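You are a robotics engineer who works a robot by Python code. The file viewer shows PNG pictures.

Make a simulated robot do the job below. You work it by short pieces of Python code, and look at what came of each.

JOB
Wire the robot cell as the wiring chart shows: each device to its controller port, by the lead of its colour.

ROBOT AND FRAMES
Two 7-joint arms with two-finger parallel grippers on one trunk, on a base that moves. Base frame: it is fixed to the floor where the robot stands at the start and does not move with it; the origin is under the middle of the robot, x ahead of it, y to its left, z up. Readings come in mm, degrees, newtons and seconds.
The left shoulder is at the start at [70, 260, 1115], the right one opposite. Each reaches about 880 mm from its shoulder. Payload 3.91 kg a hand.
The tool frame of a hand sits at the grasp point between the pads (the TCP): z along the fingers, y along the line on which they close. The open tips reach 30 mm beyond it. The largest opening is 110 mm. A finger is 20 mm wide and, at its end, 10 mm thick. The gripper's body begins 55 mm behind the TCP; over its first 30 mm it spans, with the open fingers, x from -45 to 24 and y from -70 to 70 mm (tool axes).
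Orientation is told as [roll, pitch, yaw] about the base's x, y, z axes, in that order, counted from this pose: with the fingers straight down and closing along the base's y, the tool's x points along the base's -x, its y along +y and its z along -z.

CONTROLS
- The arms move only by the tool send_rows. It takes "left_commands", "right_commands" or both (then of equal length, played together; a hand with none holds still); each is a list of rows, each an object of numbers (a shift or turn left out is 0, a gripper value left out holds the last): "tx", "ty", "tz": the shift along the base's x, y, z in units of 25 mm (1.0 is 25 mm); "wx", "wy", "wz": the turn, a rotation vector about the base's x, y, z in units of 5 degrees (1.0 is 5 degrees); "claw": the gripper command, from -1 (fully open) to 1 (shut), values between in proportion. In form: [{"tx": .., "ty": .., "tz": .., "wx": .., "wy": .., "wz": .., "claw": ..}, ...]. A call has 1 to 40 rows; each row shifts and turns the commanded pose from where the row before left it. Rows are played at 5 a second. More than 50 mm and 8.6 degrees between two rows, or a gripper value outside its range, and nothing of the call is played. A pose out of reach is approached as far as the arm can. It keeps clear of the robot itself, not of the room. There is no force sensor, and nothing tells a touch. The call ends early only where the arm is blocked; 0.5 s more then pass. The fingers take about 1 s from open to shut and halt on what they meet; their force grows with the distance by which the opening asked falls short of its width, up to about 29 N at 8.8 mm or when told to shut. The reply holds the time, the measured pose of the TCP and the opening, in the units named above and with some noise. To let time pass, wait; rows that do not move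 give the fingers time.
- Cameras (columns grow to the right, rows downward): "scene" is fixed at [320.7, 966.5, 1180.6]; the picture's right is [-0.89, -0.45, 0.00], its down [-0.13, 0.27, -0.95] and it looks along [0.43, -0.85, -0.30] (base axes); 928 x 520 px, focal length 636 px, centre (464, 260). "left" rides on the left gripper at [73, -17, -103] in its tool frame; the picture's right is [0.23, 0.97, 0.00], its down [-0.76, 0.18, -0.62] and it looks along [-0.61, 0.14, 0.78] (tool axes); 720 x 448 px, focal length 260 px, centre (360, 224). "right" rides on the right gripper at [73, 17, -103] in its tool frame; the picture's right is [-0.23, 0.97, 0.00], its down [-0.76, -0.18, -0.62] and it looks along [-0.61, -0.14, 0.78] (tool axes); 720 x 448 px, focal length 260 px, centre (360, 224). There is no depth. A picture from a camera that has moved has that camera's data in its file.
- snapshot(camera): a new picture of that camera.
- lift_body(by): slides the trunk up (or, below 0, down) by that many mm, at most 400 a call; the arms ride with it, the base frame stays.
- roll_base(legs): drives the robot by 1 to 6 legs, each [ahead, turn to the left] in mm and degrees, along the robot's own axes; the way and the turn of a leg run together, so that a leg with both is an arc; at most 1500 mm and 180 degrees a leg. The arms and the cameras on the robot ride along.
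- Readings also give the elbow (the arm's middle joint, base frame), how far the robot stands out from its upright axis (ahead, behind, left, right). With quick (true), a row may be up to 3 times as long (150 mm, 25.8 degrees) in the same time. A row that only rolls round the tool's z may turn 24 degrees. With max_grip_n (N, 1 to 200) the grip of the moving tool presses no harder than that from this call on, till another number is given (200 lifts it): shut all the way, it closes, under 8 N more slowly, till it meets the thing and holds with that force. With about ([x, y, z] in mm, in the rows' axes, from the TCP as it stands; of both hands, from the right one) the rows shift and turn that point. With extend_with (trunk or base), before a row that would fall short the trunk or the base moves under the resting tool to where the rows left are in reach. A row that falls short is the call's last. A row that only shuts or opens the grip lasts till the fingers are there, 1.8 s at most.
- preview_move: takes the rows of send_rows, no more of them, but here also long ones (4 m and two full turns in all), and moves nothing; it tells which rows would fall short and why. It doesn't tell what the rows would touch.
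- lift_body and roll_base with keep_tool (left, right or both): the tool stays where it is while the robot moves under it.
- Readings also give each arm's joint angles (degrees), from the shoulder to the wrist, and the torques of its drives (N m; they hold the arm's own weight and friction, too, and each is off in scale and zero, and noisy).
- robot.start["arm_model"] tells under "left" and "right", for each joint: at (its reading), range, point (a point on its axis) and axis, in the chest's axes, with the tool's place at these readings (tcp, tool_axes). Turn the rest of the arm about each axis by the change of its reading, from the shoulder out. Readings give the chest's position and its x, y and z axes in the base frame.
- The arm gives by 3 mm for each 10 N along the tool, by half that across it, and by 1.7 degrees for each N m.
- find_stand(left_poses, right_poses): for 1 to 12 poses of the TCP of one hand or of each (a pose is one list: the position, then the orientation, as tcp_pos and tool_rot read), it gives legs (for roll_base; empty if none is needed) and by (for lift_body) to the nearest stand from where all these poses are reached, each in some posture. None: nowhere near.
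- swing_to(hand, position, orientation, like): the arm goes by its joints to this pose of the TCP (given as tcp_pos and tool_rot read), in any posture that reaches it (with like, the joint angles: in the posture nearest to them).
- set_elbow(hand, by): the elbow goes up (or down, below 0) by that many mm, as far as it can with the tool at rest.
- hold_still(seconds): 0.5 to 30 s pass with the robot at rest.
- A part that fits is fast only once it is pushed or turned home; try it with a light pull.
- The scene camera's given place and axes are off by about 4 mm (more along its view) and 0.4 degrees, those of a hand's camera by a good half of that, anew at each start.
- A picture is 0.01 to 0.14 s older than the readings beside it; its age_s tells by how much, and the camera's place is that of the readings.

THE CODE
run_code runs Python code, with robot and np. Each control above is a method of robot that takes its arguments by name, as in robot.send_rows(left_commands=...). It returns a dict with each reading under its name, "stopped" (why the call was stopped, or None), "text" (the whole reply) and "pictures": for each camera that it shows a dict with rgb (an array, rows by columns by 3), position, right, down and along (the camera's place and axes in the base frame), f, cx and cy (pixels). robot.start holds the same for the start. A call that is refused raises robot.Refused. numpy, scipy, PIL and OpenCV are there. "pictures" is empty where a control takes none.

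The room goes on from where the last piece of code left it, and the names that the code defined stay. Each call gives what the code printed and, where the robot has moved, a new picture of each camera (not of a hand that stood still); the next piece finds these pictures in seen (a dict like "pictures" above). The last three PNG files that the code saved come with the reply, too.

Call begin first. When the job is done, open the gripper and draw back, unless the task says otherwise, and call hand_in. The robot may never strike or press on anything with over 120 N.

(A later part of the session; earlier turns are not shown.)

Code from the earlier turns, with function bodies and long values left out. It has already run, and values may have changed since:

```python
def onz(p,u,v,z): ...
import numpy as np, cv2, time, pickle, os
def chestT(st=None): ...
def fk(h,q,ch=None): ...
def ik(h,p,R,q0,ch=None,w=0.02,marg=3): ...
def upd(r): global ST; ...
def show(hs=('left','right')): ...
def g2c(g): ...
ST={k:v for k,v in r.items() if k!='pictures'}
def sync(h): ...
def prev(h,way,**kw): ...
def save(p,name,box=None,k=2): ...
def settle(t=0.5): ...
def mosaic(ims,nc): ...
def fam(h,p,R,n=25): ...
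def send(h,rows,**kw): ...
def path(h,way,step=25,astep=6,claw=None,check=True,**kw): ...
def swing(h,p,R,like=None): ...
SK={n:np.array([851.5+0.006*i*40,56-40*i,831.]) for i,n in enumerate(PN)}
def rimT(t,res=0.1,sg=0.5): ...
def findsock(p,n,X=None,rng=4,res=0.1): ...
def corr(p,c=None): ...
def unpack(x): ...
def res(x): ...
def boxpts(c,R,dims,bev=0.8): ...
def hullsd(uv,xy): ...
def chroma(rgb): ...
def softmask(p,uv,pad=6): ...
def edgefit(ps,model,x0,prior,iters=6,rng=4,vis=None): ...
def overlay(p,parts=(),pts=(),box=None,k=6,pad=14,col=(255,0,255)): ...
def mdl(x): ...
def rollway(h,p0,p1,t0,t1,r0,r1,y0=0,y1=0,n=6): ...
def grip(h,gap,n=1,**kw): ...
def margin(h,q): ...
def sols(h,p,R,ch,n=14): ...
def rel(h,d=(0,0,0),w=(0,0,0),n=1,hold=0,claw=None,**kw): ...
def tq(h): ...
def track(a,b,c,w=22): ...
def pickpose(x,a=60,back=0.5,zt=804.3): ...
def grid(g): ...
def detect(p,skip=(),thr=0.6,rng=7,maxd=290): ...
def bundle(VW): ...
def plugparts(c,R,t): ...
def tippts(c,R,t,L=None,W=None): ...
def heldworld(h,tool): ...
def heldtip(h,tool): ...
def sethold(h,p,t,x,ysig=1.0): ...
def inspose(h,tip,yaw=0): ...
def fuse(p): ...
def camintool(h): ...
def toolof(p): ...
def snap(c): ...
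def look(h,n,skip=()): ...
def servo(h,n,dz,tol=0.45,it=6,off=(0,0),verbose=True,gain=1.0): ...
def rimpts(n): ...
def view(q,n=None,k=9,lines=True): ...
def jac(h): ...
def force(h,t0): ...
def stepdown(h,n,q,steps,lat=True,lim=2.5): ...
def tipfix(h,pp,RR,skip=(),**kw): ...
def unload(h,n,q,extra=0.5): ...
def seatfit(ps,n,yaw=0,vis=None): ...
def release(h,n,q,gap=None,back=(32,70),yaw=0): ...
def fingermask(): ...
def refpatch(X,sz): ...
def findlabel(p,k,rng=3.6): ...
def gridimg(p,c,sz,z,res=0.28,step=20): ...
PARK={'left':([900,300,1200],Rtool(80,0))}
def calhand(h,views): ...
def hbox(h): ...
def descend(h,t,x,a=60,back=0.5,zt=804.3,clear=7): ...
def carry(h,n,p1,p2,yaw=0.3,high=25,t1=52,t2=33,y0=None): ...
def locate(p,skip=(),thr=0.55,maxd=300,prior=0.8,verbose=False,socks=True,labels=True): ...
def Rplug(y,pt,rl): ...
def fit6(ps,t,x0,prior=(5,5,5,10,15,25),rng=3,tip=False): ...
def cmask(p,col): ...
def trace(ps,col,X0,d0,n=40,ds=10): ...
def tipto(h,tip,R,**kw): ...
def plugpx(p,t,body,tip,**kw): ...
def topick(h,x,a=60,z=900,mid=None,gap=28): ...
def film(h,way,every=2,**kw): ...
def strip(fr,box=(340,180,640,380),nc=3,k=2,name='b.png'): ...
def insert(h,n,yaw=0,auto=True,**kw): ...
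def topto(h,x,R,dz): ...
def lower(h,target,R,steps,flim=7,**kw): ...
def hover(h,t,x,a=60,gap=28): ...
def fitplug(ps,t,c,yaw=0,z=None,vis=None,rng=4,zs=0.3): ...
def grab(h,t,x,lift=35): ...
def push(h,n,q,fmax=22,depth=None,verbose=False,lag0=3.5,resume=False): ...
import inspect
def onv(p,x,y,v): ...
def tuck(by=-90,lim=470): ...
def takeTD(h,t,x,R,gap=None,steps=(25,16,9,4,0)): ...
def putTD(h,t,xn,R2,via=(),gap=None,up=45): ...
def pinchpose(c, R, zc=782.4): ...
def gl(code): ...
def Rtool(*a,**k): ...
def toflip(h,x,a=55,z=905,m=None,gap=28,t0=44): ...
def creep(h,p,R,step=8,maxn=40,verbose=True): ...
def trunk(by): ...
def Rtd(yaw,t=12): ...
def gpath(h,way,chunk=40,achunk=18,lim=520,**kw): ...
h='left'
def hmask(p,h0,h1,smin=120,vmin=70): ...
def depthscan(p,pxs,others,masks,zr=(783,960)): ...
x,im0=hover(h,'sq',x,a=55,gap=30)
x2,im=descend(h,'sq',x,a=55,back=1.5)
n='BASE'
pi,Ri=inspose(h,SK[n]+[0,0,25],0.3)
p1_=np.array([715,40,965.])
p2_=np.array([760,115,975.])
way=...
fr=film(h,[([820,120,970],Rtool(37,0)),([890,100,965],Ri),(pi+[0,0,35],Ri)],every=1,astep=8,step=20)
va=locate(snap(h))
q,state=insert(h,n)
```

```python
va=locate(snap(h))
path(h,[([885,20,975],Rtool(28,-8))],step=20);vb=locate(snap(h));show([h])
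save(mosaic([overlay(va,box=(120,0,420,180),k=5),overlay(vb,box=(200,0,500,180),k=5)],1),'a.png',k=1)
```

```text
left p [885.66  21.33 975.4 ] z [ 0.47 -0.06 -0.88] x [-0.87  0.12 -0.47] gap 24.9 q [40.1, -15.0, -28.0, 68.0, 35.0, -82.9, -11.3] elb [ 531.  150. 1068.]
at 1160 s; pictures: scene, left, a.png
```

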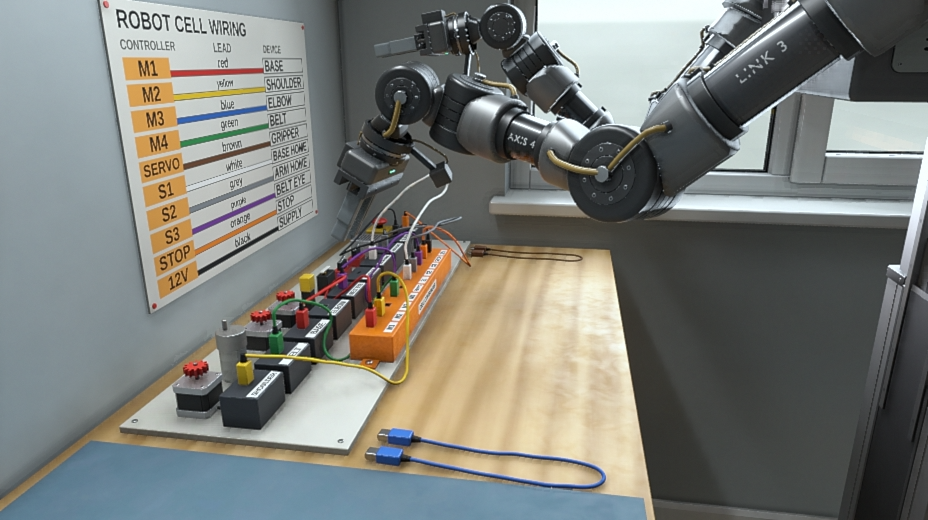

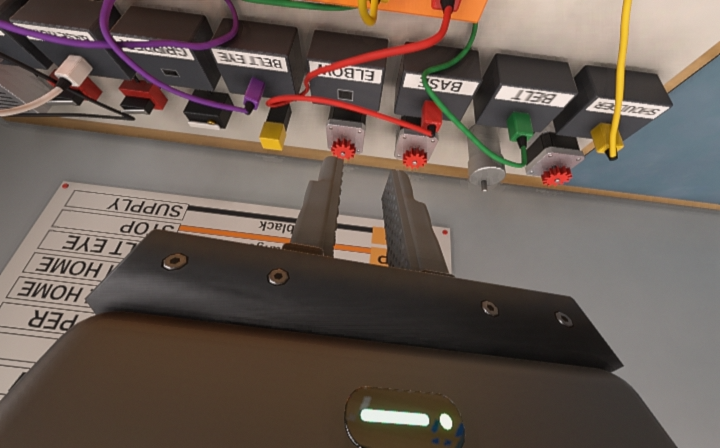

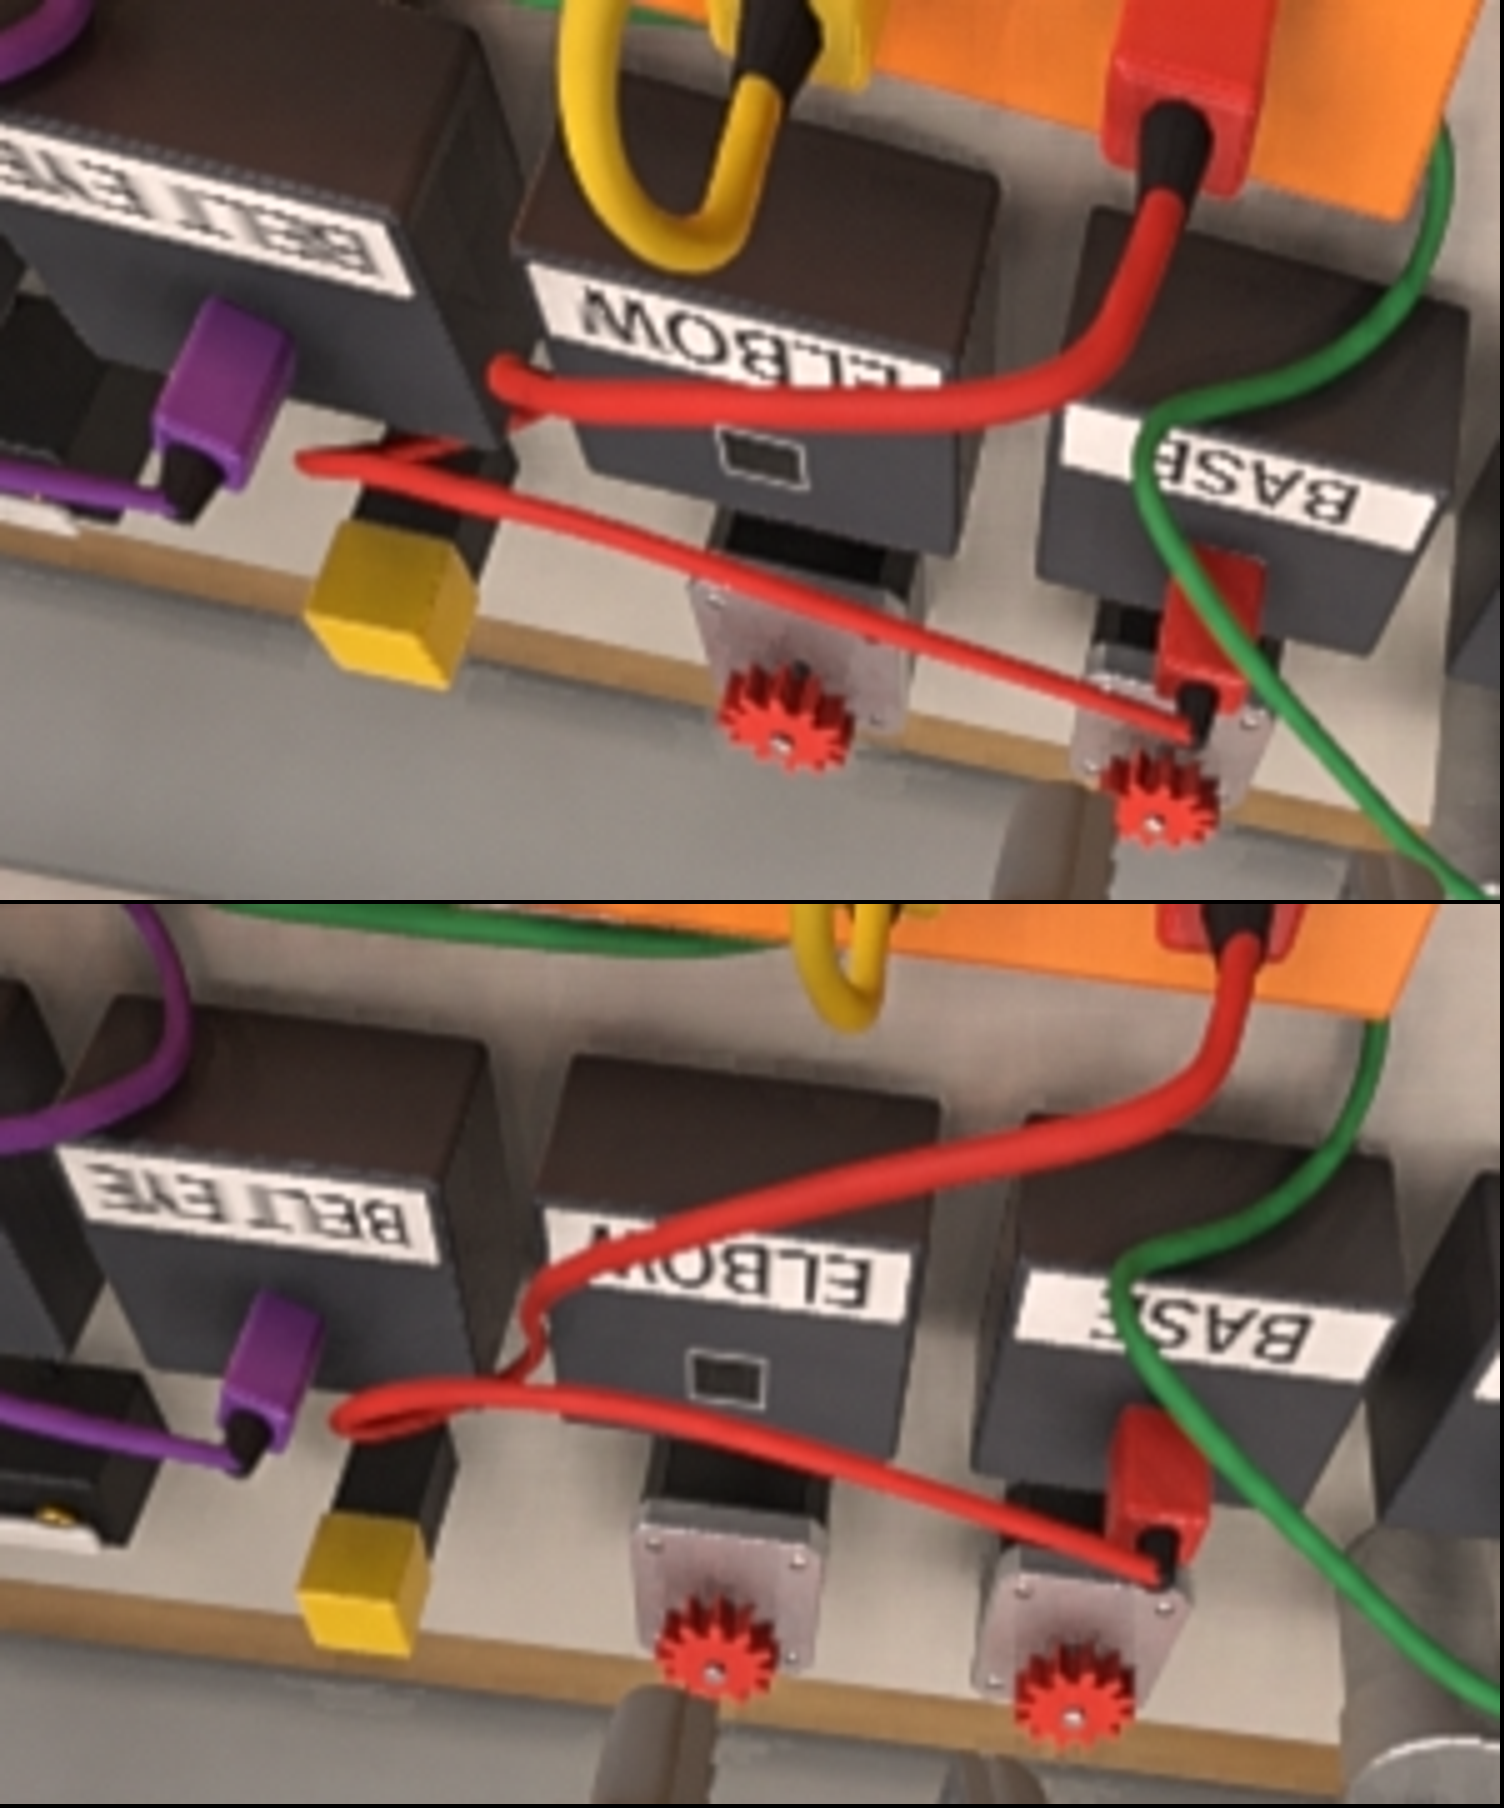

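```python
def redmask(p):
    a=p['rgb'].astype(float);return (a[...,0]>120)&(a[...,1]<0.38*a[...,0])&(a[...,2]<0.38*a[...,0])
s0=snap('scene')
pts=depthscan(vb,[(440,34),(420,43),(400,49),(380,54),(360,59),(330,67),(308,79),(268,103),(285,97),(300,96),(320,99),(340,104),(360,110),(380,117),(420,130)],[va,s0],[redmask(va),redmask(s0)],zr=(815,925))
print(SK['ELBOW'],SK['M3'])
```

```text
(440, 34) [859.  51. 877.] 0.0
(420, 43) [862.  41. 882.] 3.0
(400, 49) [866.  30. 882.] 14.0
(380, 54) [873.  20. 878.] 27.0
(360, 59) [879.   8. 876.] 45.0
(330, 67) [892. -12. 868.] 93.0
(308, 79) [912. -31. 858.] 145.0
(268, 103) [944. -71. 854.] 0.0
(285, 97) [934. -54. 855.] 13.0
(300, 96) [923. -38. 864.] 21.0
(320, 99) [919. -21. 869.] 13.0
(340, 104) [916.  -5. 874.] 5.0
(360, 110) [925.  10. 868.] 2.0
(380, 117) [930.  27. 868.] 0.0
(420, 130) [936.  61. 870.] 0.0
[945.35  -6.15 830.39] [853.47 -26.65 830.4 ]
at 1160 s; pictures: none, as the robot has not moved
```

```python
path(h,[([945,20,990],Rtool(22,-8))],step=20);vc=locate(snap(h));show([h])
s0=snap('scene')
save(overlay(s0,box=(260,230,440,370),k=7),'b.png',k=1)
save(overlay(vc,box=(200,0,500,180),k=5),'a.png',k=1)
```

```text
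left p [944.17  18.6  989.1 ] z [ 0.37 -0.06 -0.93] x [-0.92  0.13 -0.37] gap 24.9 q [55.0, -19.6, -14.1, 41.8, 21.6, -76.9, -5.8] elb [ 584.  129. 1146.]
at 1162 s; pictures: scene, left, b.png, a.png
```

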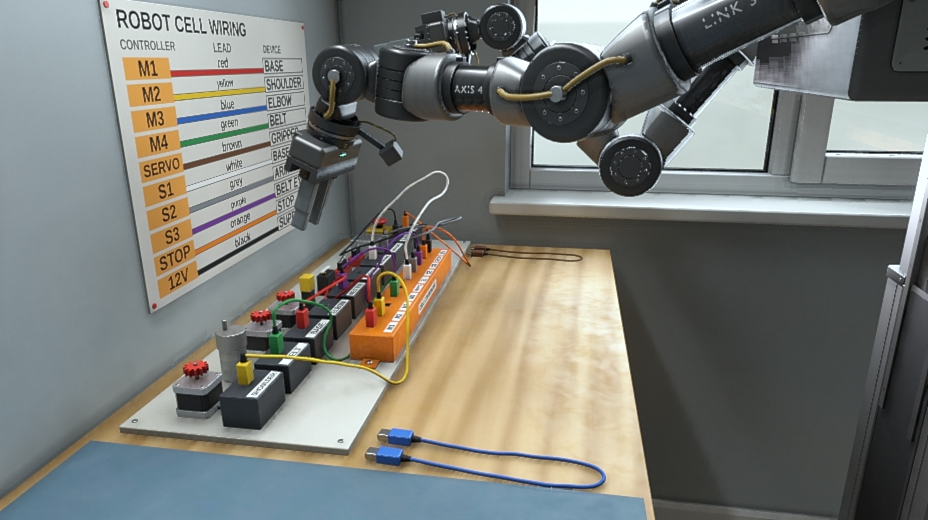

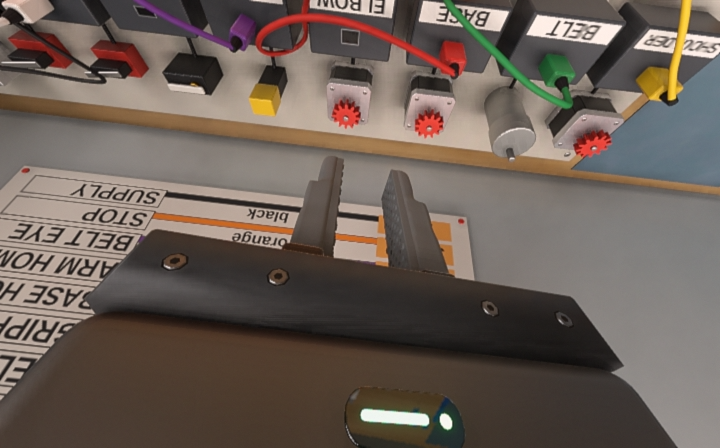

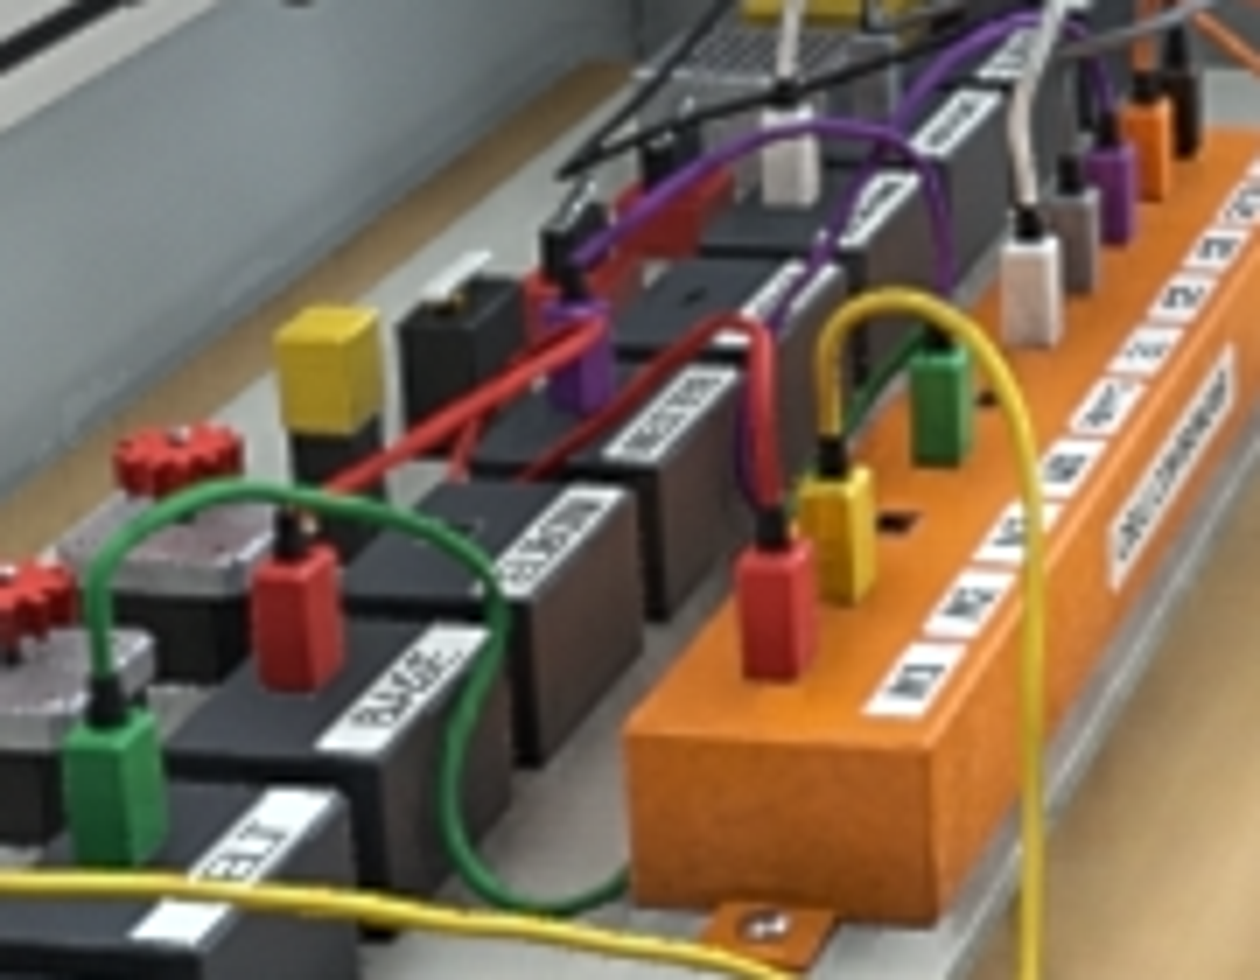

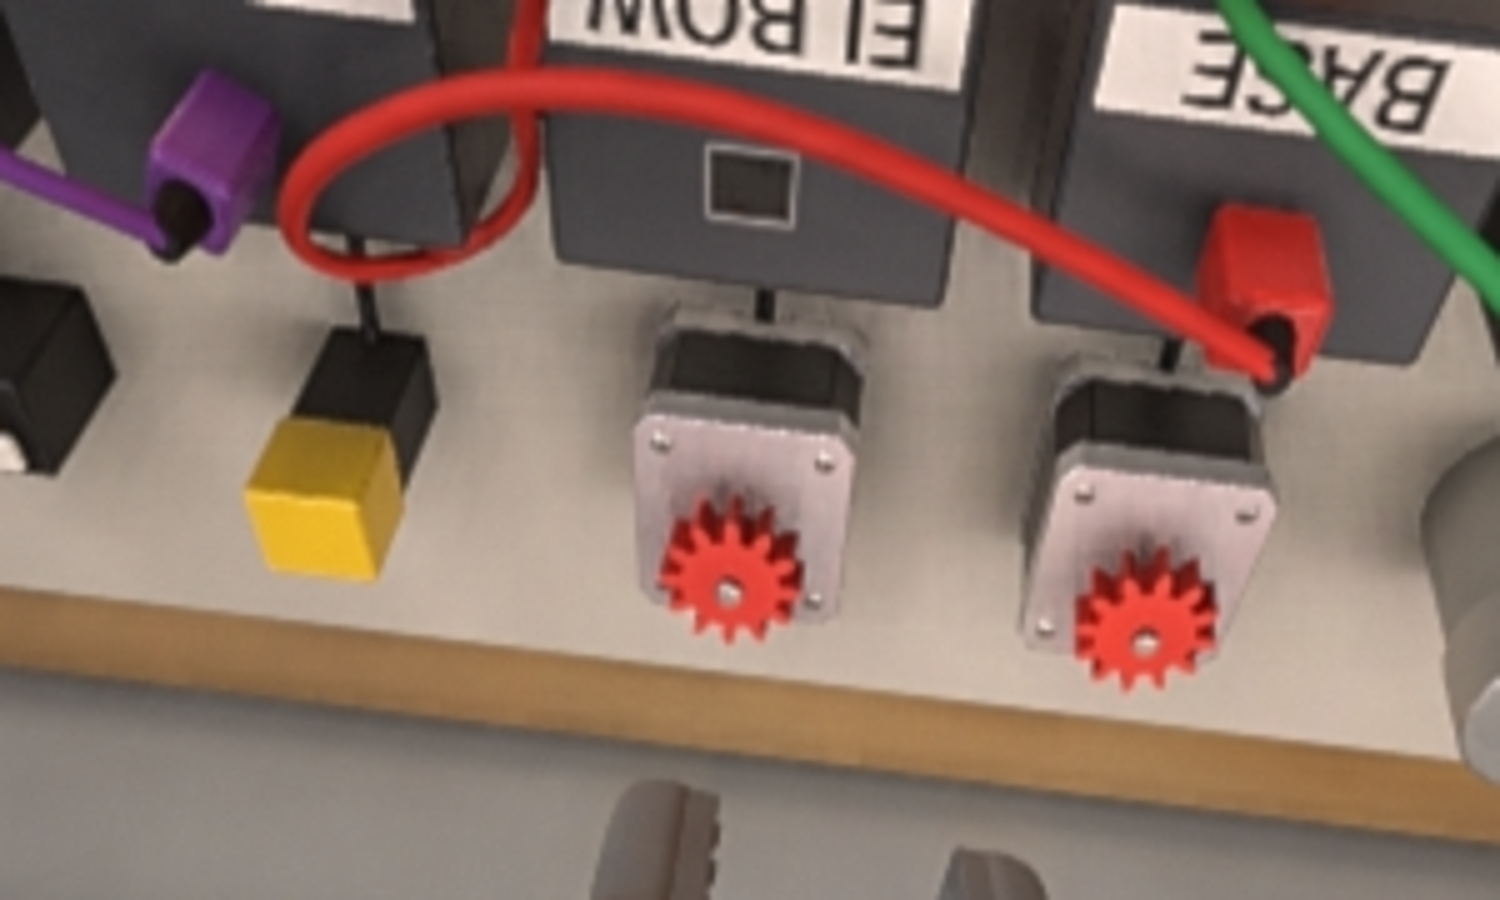

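```python
x=np.array([759,237,787.5,0.]);R=Rtd(0)
way=[([870,110,990],Rtool(32,0)),([780,215,940],Rtool(30,0)),([750,235,885],Rtool(22,0)),(topto(h,x,R,40),R)]
print(prev(h,way+[(topto(h,x,R,0),R)]))
path(h,way,step=25,claw=g2c(25));show([h])
p1=locate(snap(h),verbose=True)
x,e,n_,m=fitplug([p1],'sq',x[:2],0,rng=5);x,e,n_,m=fitplug([p1],'sq',x[:2],x[3],rng=2);print(x,e)
xl,e,n_,m2=fitplug([p1],'sq',[760,272],0,rng=5);xl,e,n_,m2=fitplug([p1],'sq',xl[:2],xl[3],rng=2);print(xl,e)
save(overlay(p1,list(m)+list(m2),box=(220,40,520,240),k=4),'a.png',k=1)
```

```text
every row is in reach
left p [753.18 237.13 855.4 ] z [ 0.21 -0.   -0.98] x [-0.98  0.01 -0.21] gap 24.9 q [18.0, 2.5, -14.5, 91.0, 32.8, -97.5, -19.0] elb [422. 268. 973.]
1 marks [ 0.19  0.84 -0.36  0.01  0.    0.01] res 0.008645389437944573
[757.81 237.23 787.5   -1.38] 0.22539109721233283
[761.82 265.71 787.5   -2.69] 0.4421292206274686
at 1165 s; pictures: scene, left, a.png
```

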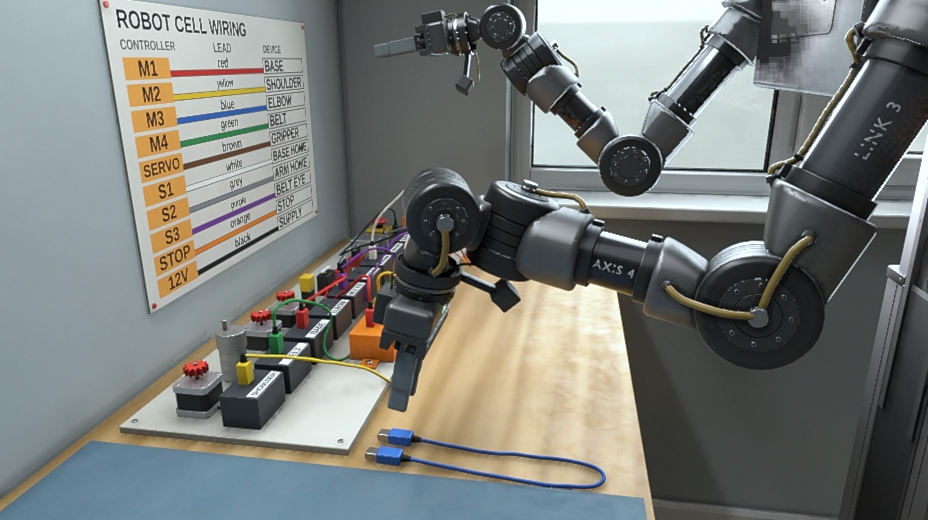

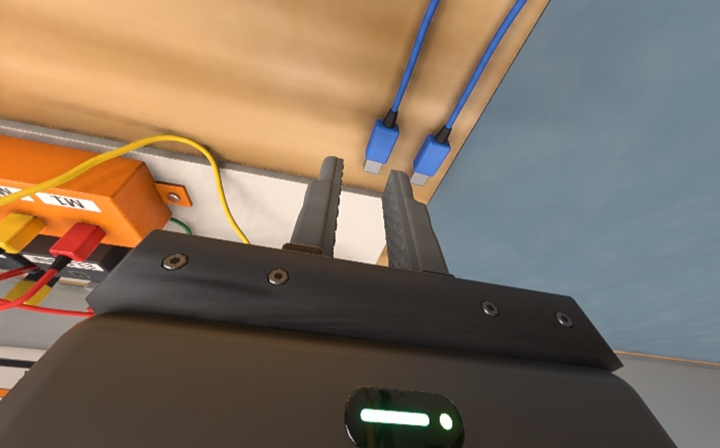

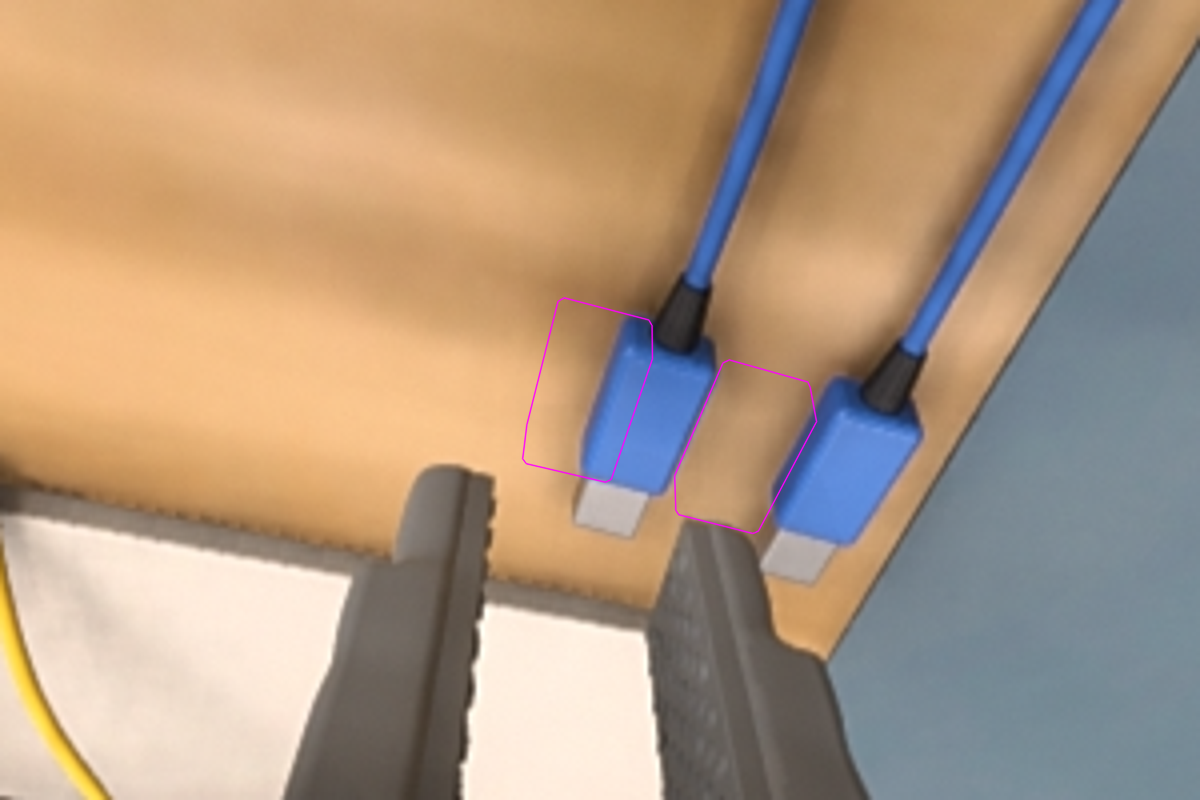

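```python
x,e,m=plugpx(p1,'sq',(382.5,141),(372,170));print(x,e)
xl,e,m2=plugpx(p1,'sq',(432,156),(419,182));print(xl,e)
save(overlay(p1,list(m)+list(m2),box=(320,80,480,200),k=6),'a.png',k=1)
print(onz(p1,427,205,781.5),onz(p1,520,52,781.5))
```

```text
[758.26 247.75 787.5   -3.05] 0.1245969981461515
[760.41 283.76 787.5   -3.56] 0.1178190176841695
[811.61 303.92 781.5 ] [692.94 303.94 781.5 ]
at 1165 s; pictures: a.png
```

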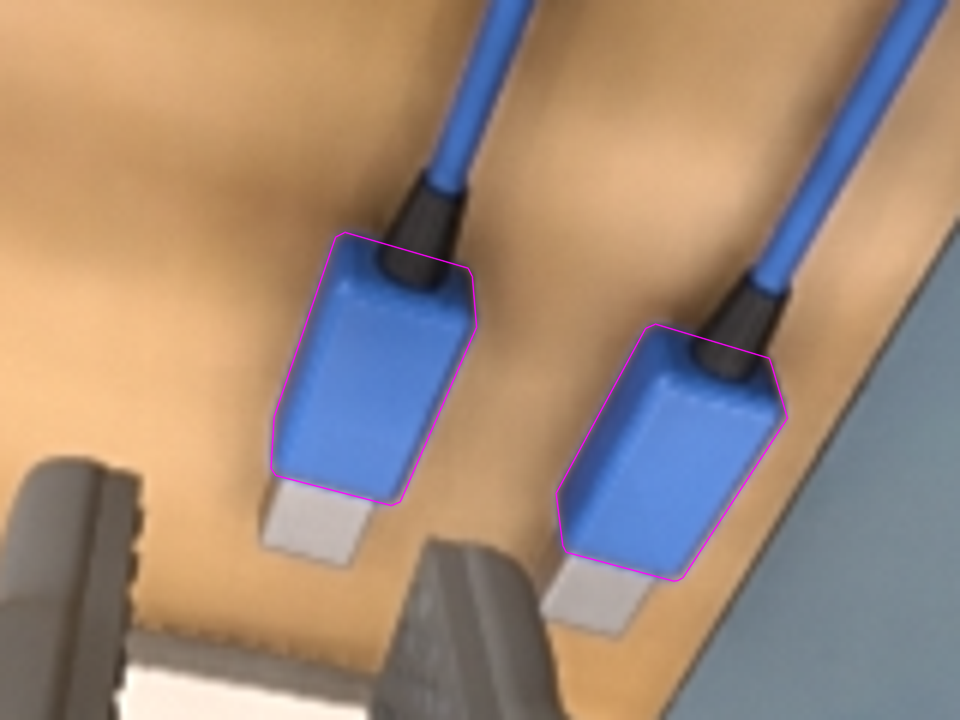

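```python
R=Rtd(x[3])
path(h,[(topto(h,x,R,35),R)])
p1=locate(snap(h));x,e,n_,m=fitplug([p1],'sq',x[:2],x[3],rng=2);print(x,e)
i0=takeTD(h,'sq',x,R,steps=(22,14,9,4,0.8))
R2=Rtd(-15)
i1=putTD(h,'sq',[722,58],R2,via=[(topto(h,[735,220],R,14),R)])
R=Rtd(12)
path(h,[(topto(h,[735,200],R,45),R),(topto(h,xl,R,38),R)],claw=g2c(25))
p1=locate(snap(h))
xb,e,n_,m=fitplug([p1],'sq',xl[:2],15,rng=4);xb,e,n_,m=fitplug([p1],'sq',xb[:2],xb[3],rng=2);print(xb,e)
save(mosaic([overlay(q,box=(200,0,560,300),k=2) for q in (i0,i1)]+[overlay(p1,m,box=(240,40,480,240),k=3)],3),'a.png',k=1)
```

```text
[757.51 248.36 787.5   -3.08] 0.07575392284569046
left p [750.52 248.38 815.3 ] z [ 0.2  -0.01 -0.98] x [-0.98  0.05 -0.2 ] gap 14.9 q [16.0, -1.3, -6.8, 85.5, 29.3, -89.8, -25.6] elb [411. 252. 971.]
[761.7  280.78 787.5   18.97] 0.19573273057926474
at 1181 s; pictures: scene, left
```

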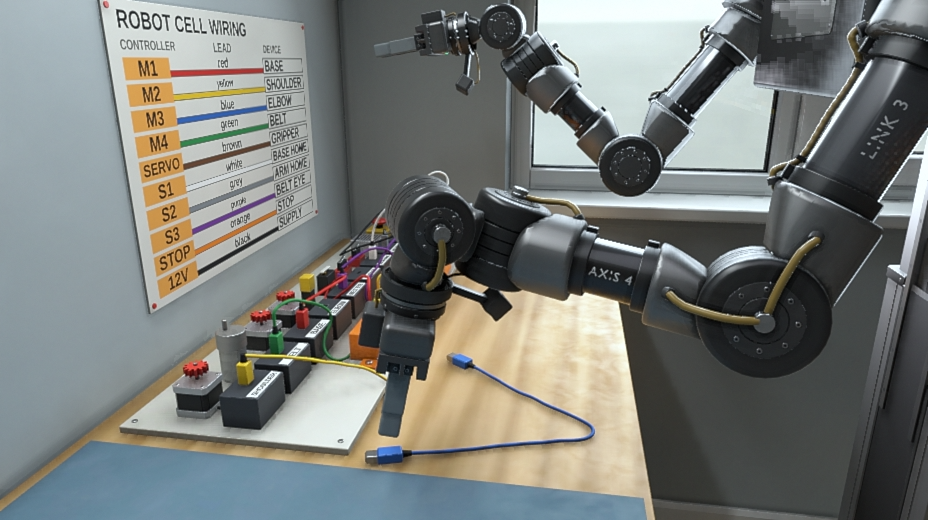

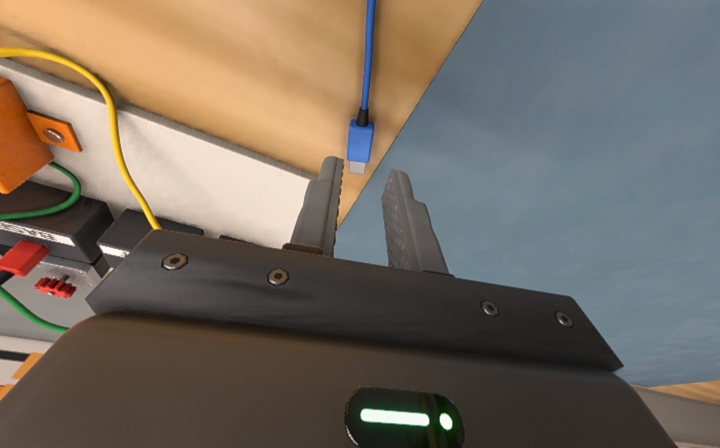

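```python
R=Rtd(xb[3])
path(h,[(topto(h,xb,R,30),R)])
i0=takeTD(h,'sq',xb,R,gap=22,steps=(20,12,7,4,1.2))
R2=Rtd(10)
i1=putTD(h,'sq',[718,168],R2,via=[(topto(h,[730,250],R,14),R)])
p1=locate(snap(h))
xb,e,n_,m=fitplug([p1],'sq',[718,168],8,rng=4);xb,e,n_,m=fitplug([p1],'sq',xb[:2],xb[3],rng=2);print(xb,e)
save(overlay(p1,m,box=(100,40,480,240),k=3),'a.png',k=1)
way=[([730,200,910],Rtool(35,0)),([790,250,1040],Rtool(55,0)),([870,290,1160],Rtool(74,0)),PARK['left']]
path(h,way,step=30,astep=8);show([h])
```

```text
left p [756.03 279.41 816.9 ] z [ 0.2   0.06 -0.98] x [-0.93 -0.31 -0.21] gap 15.0 q [18.1, 2.0, -10.4, 83.1, 39.9, -89.6, -11.5] elb [425. 269. 976.]
[716.78 168.53 787.5   10.32] 0.06530069650392481
left p [ 900.23  300.32 1199.9 ] z [ 0.98 -0.   -0.18] x [-0.18  0.   -0.98] gap 21.0 q [32.0, -5.7, 16.5, 109.9, -18.4, -61.4, 0.9] elb [ 502.  234. 1019.]
at 1198 s; pictures: scene, left, a.png
```

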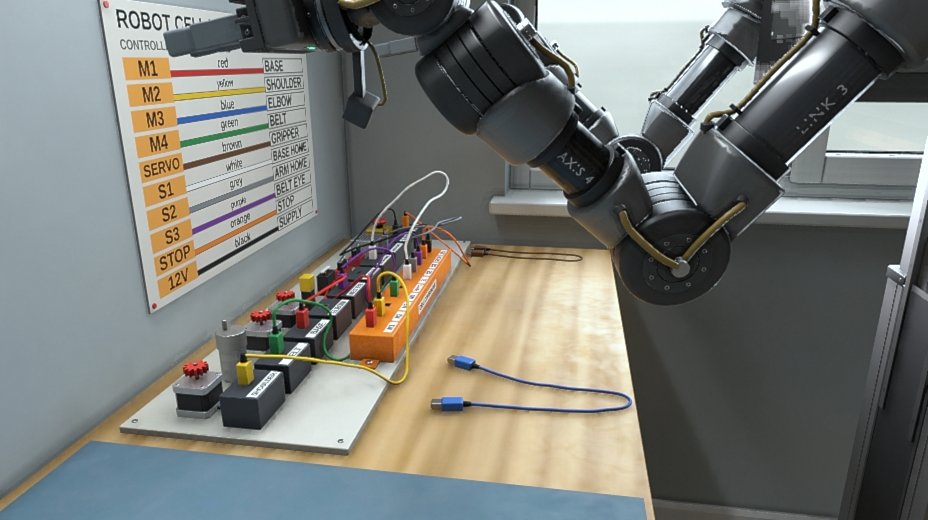

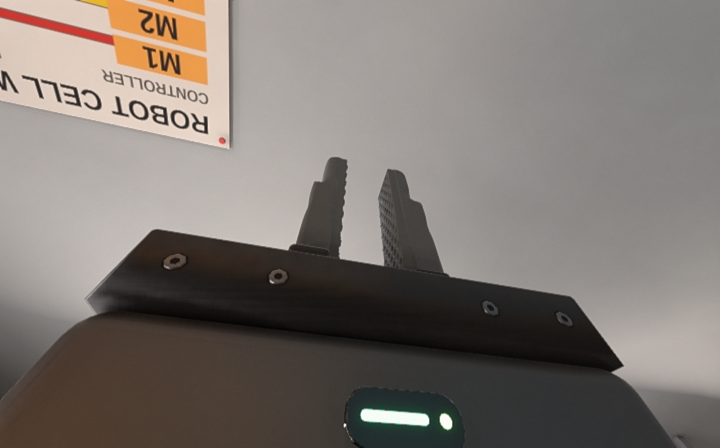

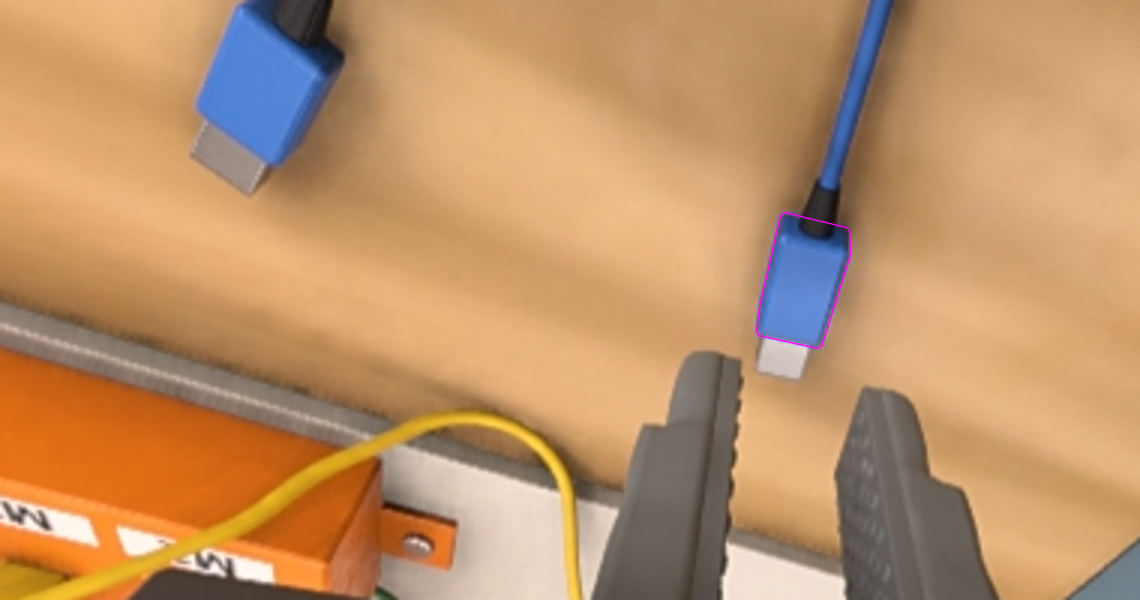

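```python
xa,e,m=plugpx(p1,'sq',(190,67),(175,93));print(xa,e)
upd(robot.set_elbow(hand='left',by=70));sync('left');show(['left']);print(ST['stands out'])
h='right'
x=xa.copy();pp,RR=pickpose(x,55,1.5)
m_=np.array([790,-70,1030.]);e_=np.array([pp[0]+5,pp[1]-20,905.])
way=[([860,-170,1140],Rtool(68,0)),(m_,Rtool(47,0))]+rollway(h,m_,e_,47,53,0,180,0,x[3]/2,n=8)+[(pp+[0,0,60],RR)]
print(prev(h,way+[(pp,RR)],astep=8))
```

```text
[720.33  59.29 787.5  -23.63] 0.11551082902898209
left p [ 900.19  300.54 1200.1 ] z [ 0.98 -0.   -0.18] x [-0.18  0.   -0.98] gap 21.0 q [37.1, 33.9, -26.2, 110.1, -7.7, -57.5, 48.1] elb [ 492.  463. 1086.]
[725.0, 284.0, 541.0, 336.0]
every row is in reach
at 1199 s; pictures: scene
```

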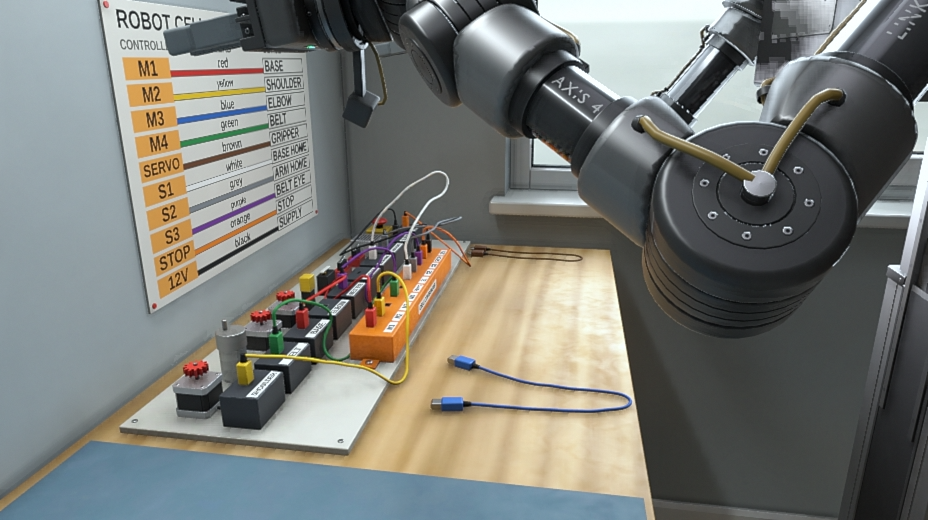

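```python
gpath(h,way[:2],astep=8,step=25,claw=g2c(30));show([h])
print(prev(h,way[2:]+[(pp,RR)],astep=8))
path(h,way[2:],astep=8,step=25);show([h]);print(ST['stands out'])
x,im0=hover(h,'sq',x,a=55,gap=30);print(x)
x2,im=descend(h,'sq',x,a=55,back=1.5);print(x2);show([h])
save(mosaic([im0,im],2),'a.png',k=1)
```

```text
right hand would fall short: row 1, 2 (row 1: the arm would meet the robot's body; short by 15.0 mm and 2.0 degrees; another posture of the arm reaches the last pose; with extend_with the robot looks for a place from which the rows are in reach)
Traceback (most recent call last):
  File "code214", line 2, in <module>
    gpath(h,way[:2],astep=8,step=25,claw=g2c(30));show([h])
    ~~~~~^^^^^^^^^^^^^^^^^^^^^^^^^^^^^^^^^^^^^^^^
  File "code197", line 11, in gpath
    path(h,[(p0+(p_-p0)*i/k,sl(i/k).as_matrix())],**kw)
    ~~~~^^^^^^^^^^^^^^^^^^^^^^^^^^^^^^^^^^^^^^^^^^^^^^^
RuntimeError: preview
at 1205 s; pictures: scene, right
```

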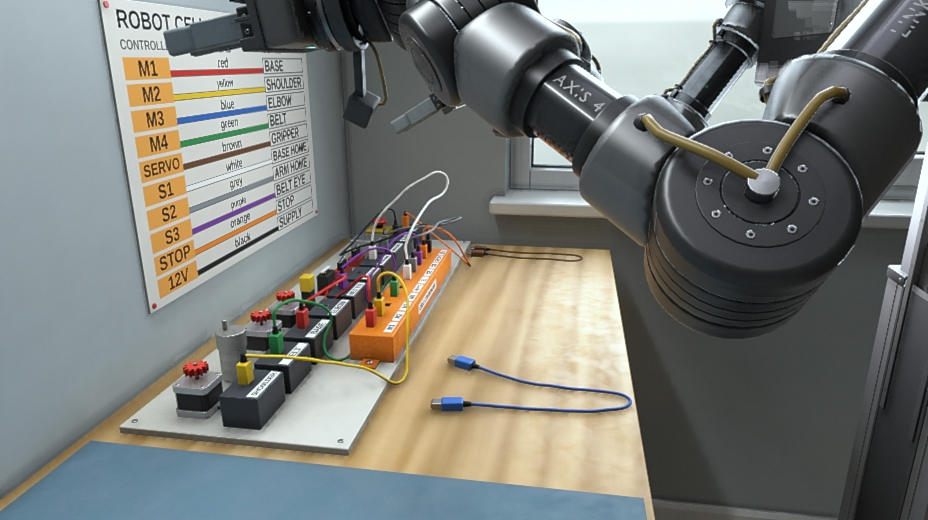

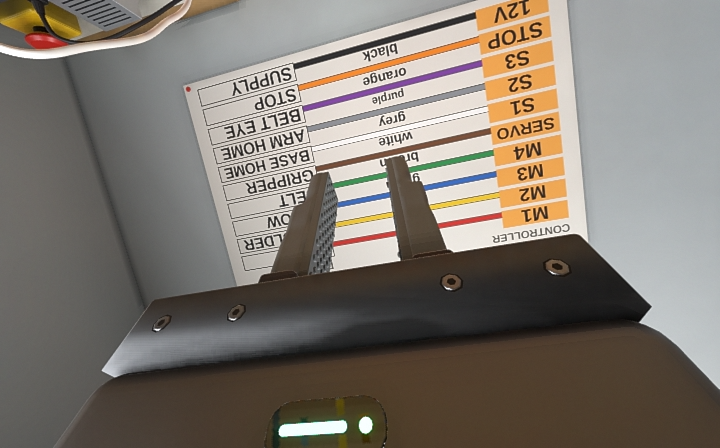

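```python
show([h])
upd(robot.set_elbow(hand='right',by=35));sync(h);show([h]);print(ST['stands out'])
print(prev(h,way[1:]+[(pp,RR)],astep=8))
```

```text
right p [ 830.55 -130.42 1096.5 ] z [ 0.86 -0.   -0.51] x [-0.51  0.   -0.86] gap 30.0 q [30.2, -11.6, -29.2, 108.8, 83.3, -66.8, -60.9] elb [ 486. -167. 1022.]
right p [ 830.8  -130.29 1096.8 ] z [ 0.86 -0.   -0.51] x [-0.51  0.   -0.86] gap 30.0 q [30.2, -11.6, -29.3, 108.7, 83.4, -66.7, -60.9] elb [ 486. -167. 1022.]
[726.0, 284.0, 540.0, 328.0]
right hand would fall short: row 1, 2, 3, 4 (row 1: the arm would meet the robot's body; short by 23.0 mm and 3.0 degrees; another posture of the arm reaches the last pose; with extend_with the robot looks for a place from which the rows are in reach)
at 1205 s; pictures: scene
```

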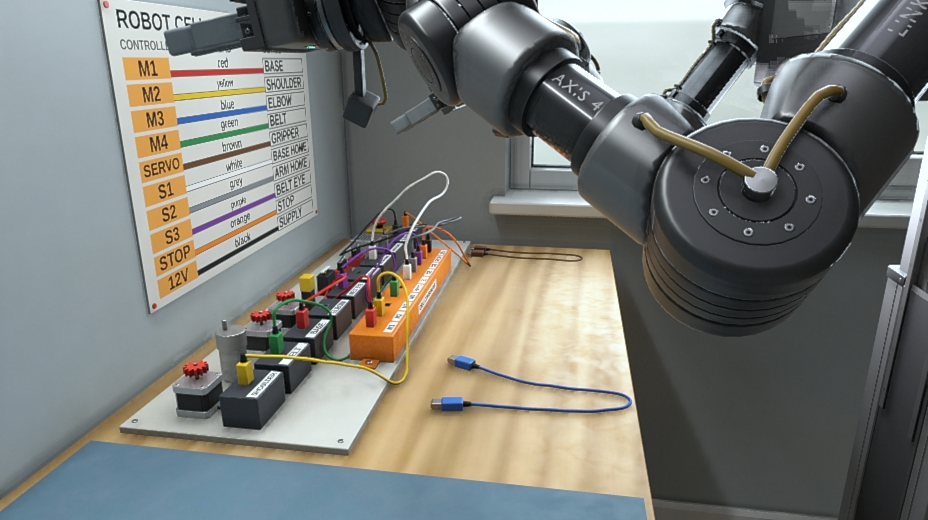

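```python
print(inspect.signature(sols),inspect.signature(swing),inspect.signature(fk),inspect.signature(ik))
pS=np.array([820,-90,1085.]);RS=Rtool(58,0)
so=sols(h,pS,RS,chestT())
print(type(so),len(so) if so is not None else None)
for s_ in (so or [])[:20]: print(s_)
```

```text
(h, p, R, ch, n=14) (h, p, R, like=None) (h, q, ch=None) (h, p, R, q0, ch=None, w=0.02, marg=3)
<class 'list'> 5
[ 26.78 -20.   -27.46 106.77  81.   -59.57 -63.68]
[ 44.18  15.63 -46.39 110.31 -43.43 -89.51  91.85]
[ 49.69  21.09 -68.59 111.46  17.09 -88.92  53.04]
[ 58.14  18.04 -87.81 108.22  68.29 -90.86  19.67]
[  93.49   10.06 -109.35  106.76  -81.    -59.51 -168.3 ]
at 1205 s; pictures: none, as the robot has not moved
```

```python
qa=np.array(ST['right_joint angles']);qb=np.array(so[2])
ok=True
for t_ in np.linspace(0,1,7):
    r_=fk(h,qa+(qb-qa)*t_);print(np.round(r_[0]),np.round(r_[1][:,2],2))
    if r_[0][2]<1040 or r_[0][0]>950: ok=False
print(ok)
if ok: swing(h,pS,RS,like=list(qb));show([h]);print(ST['stands out']);print(prev(h,way[1:]+[(pp,RR)],astep=8))
```

```text
[ 832. -131. 1097.] [ 0.86  0.   -0.51]
[ 846. -107. 1135.] [ 0.9   0.07 -0.43]
[ 849.  -82. 1155.] [ 0.91  0.14 -0.4 ]
[ 845.  -62. 1156.] [ 0.9   0.17 -0.41]
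[ 837.  -55. 1142.] [ 0.88  0.16 -0.45]
[ 828.  -64. 1116.] [ 0.86  0.1  -0.5 ]
[ 820.  -90. 1085.] [ 0.85 -0.   -0.53]
True
right p [ 818.99  -90.16 1084.6 ] z [ 0.85  0.   -0.53] x [-0.53 -0.   -0.85] gap 30.0 q [49.8, 21.0, -69.2, 111.6, 20.4, -89.1, 50.2] elb [ 562. -369. 1099.]
[726.0, 284.0, 541.0, 438.0]
every row is in reach
at 1208 s; pictures: scene, right
```

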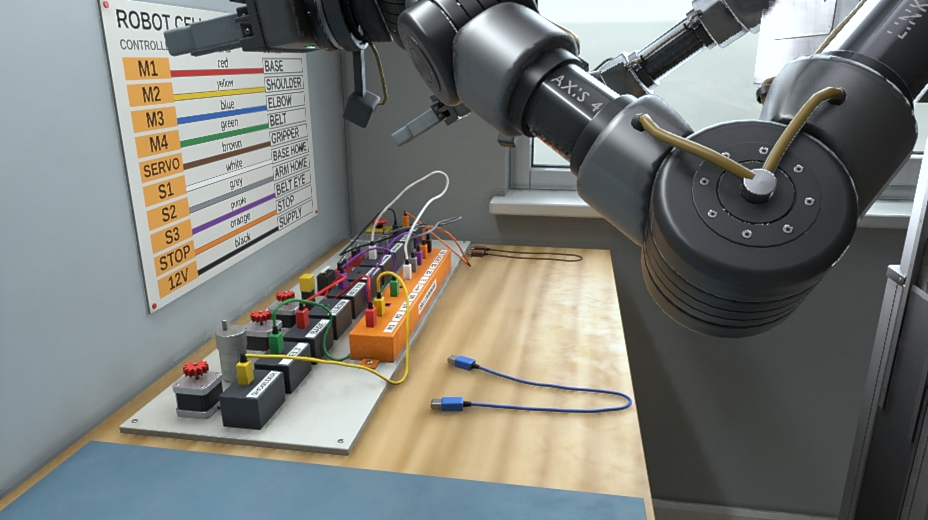

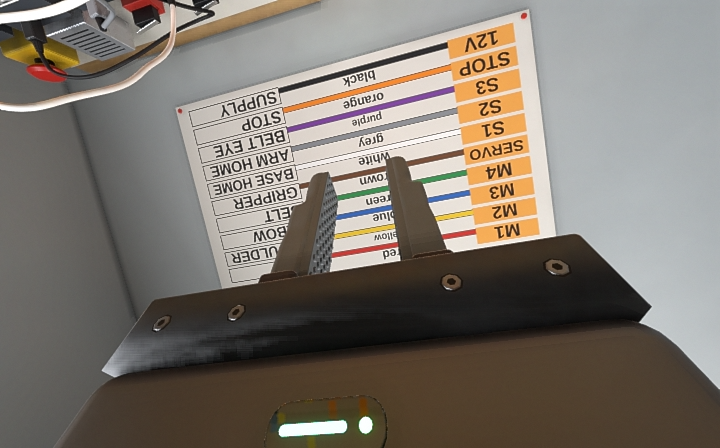

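```python
path(h,way[1:],astep=8,step=25);show([h]);print(ST['stands out'])
x,im0=hover(h,'sq',x,a=55,gap=30);print(x)
x2,im=descend(h,'sq',x,a=55,back=1.5);print(x2);show([h])
save(mosaic([im0,im],2),'a.png',k=1)
```

```text
right p [703.84  67.13 865.8 ] z [ 0.75 -0.32 -0.58] x [ 0.53 -0.23  0.82] gap 30.0 q [45.3, -11.4, -90.4, 68.2, -36.2, -101.1, -37.4] elb [ 536. -155. 1064.]
[726.0, 284.0, 540.0, 328.0]
plug [719.05  59.86 787.5  -23.51] 0.06 57 marks 0
[719.05  59.86 787.5  -23.51]
off [ 0.6  -0.9  -0.53] F [-0.2 -0.2  0.5]
plug [720.71  59.92 787.5  -23.53] 0.24
[720.71  59.92 787.5  -23.53]
right p [701.34  66.11 806.  ] z [ 0.75 -0.32 -0.57] x [ 0.53 -0.22  0.82] gap 22.9 q [45.1, -15.3, -101.9, 55.4, -31.0, -90.7, -32.9] elb [ 526. -129. 1065.]
at 1219 s; pictures: scene, right, a.png
```

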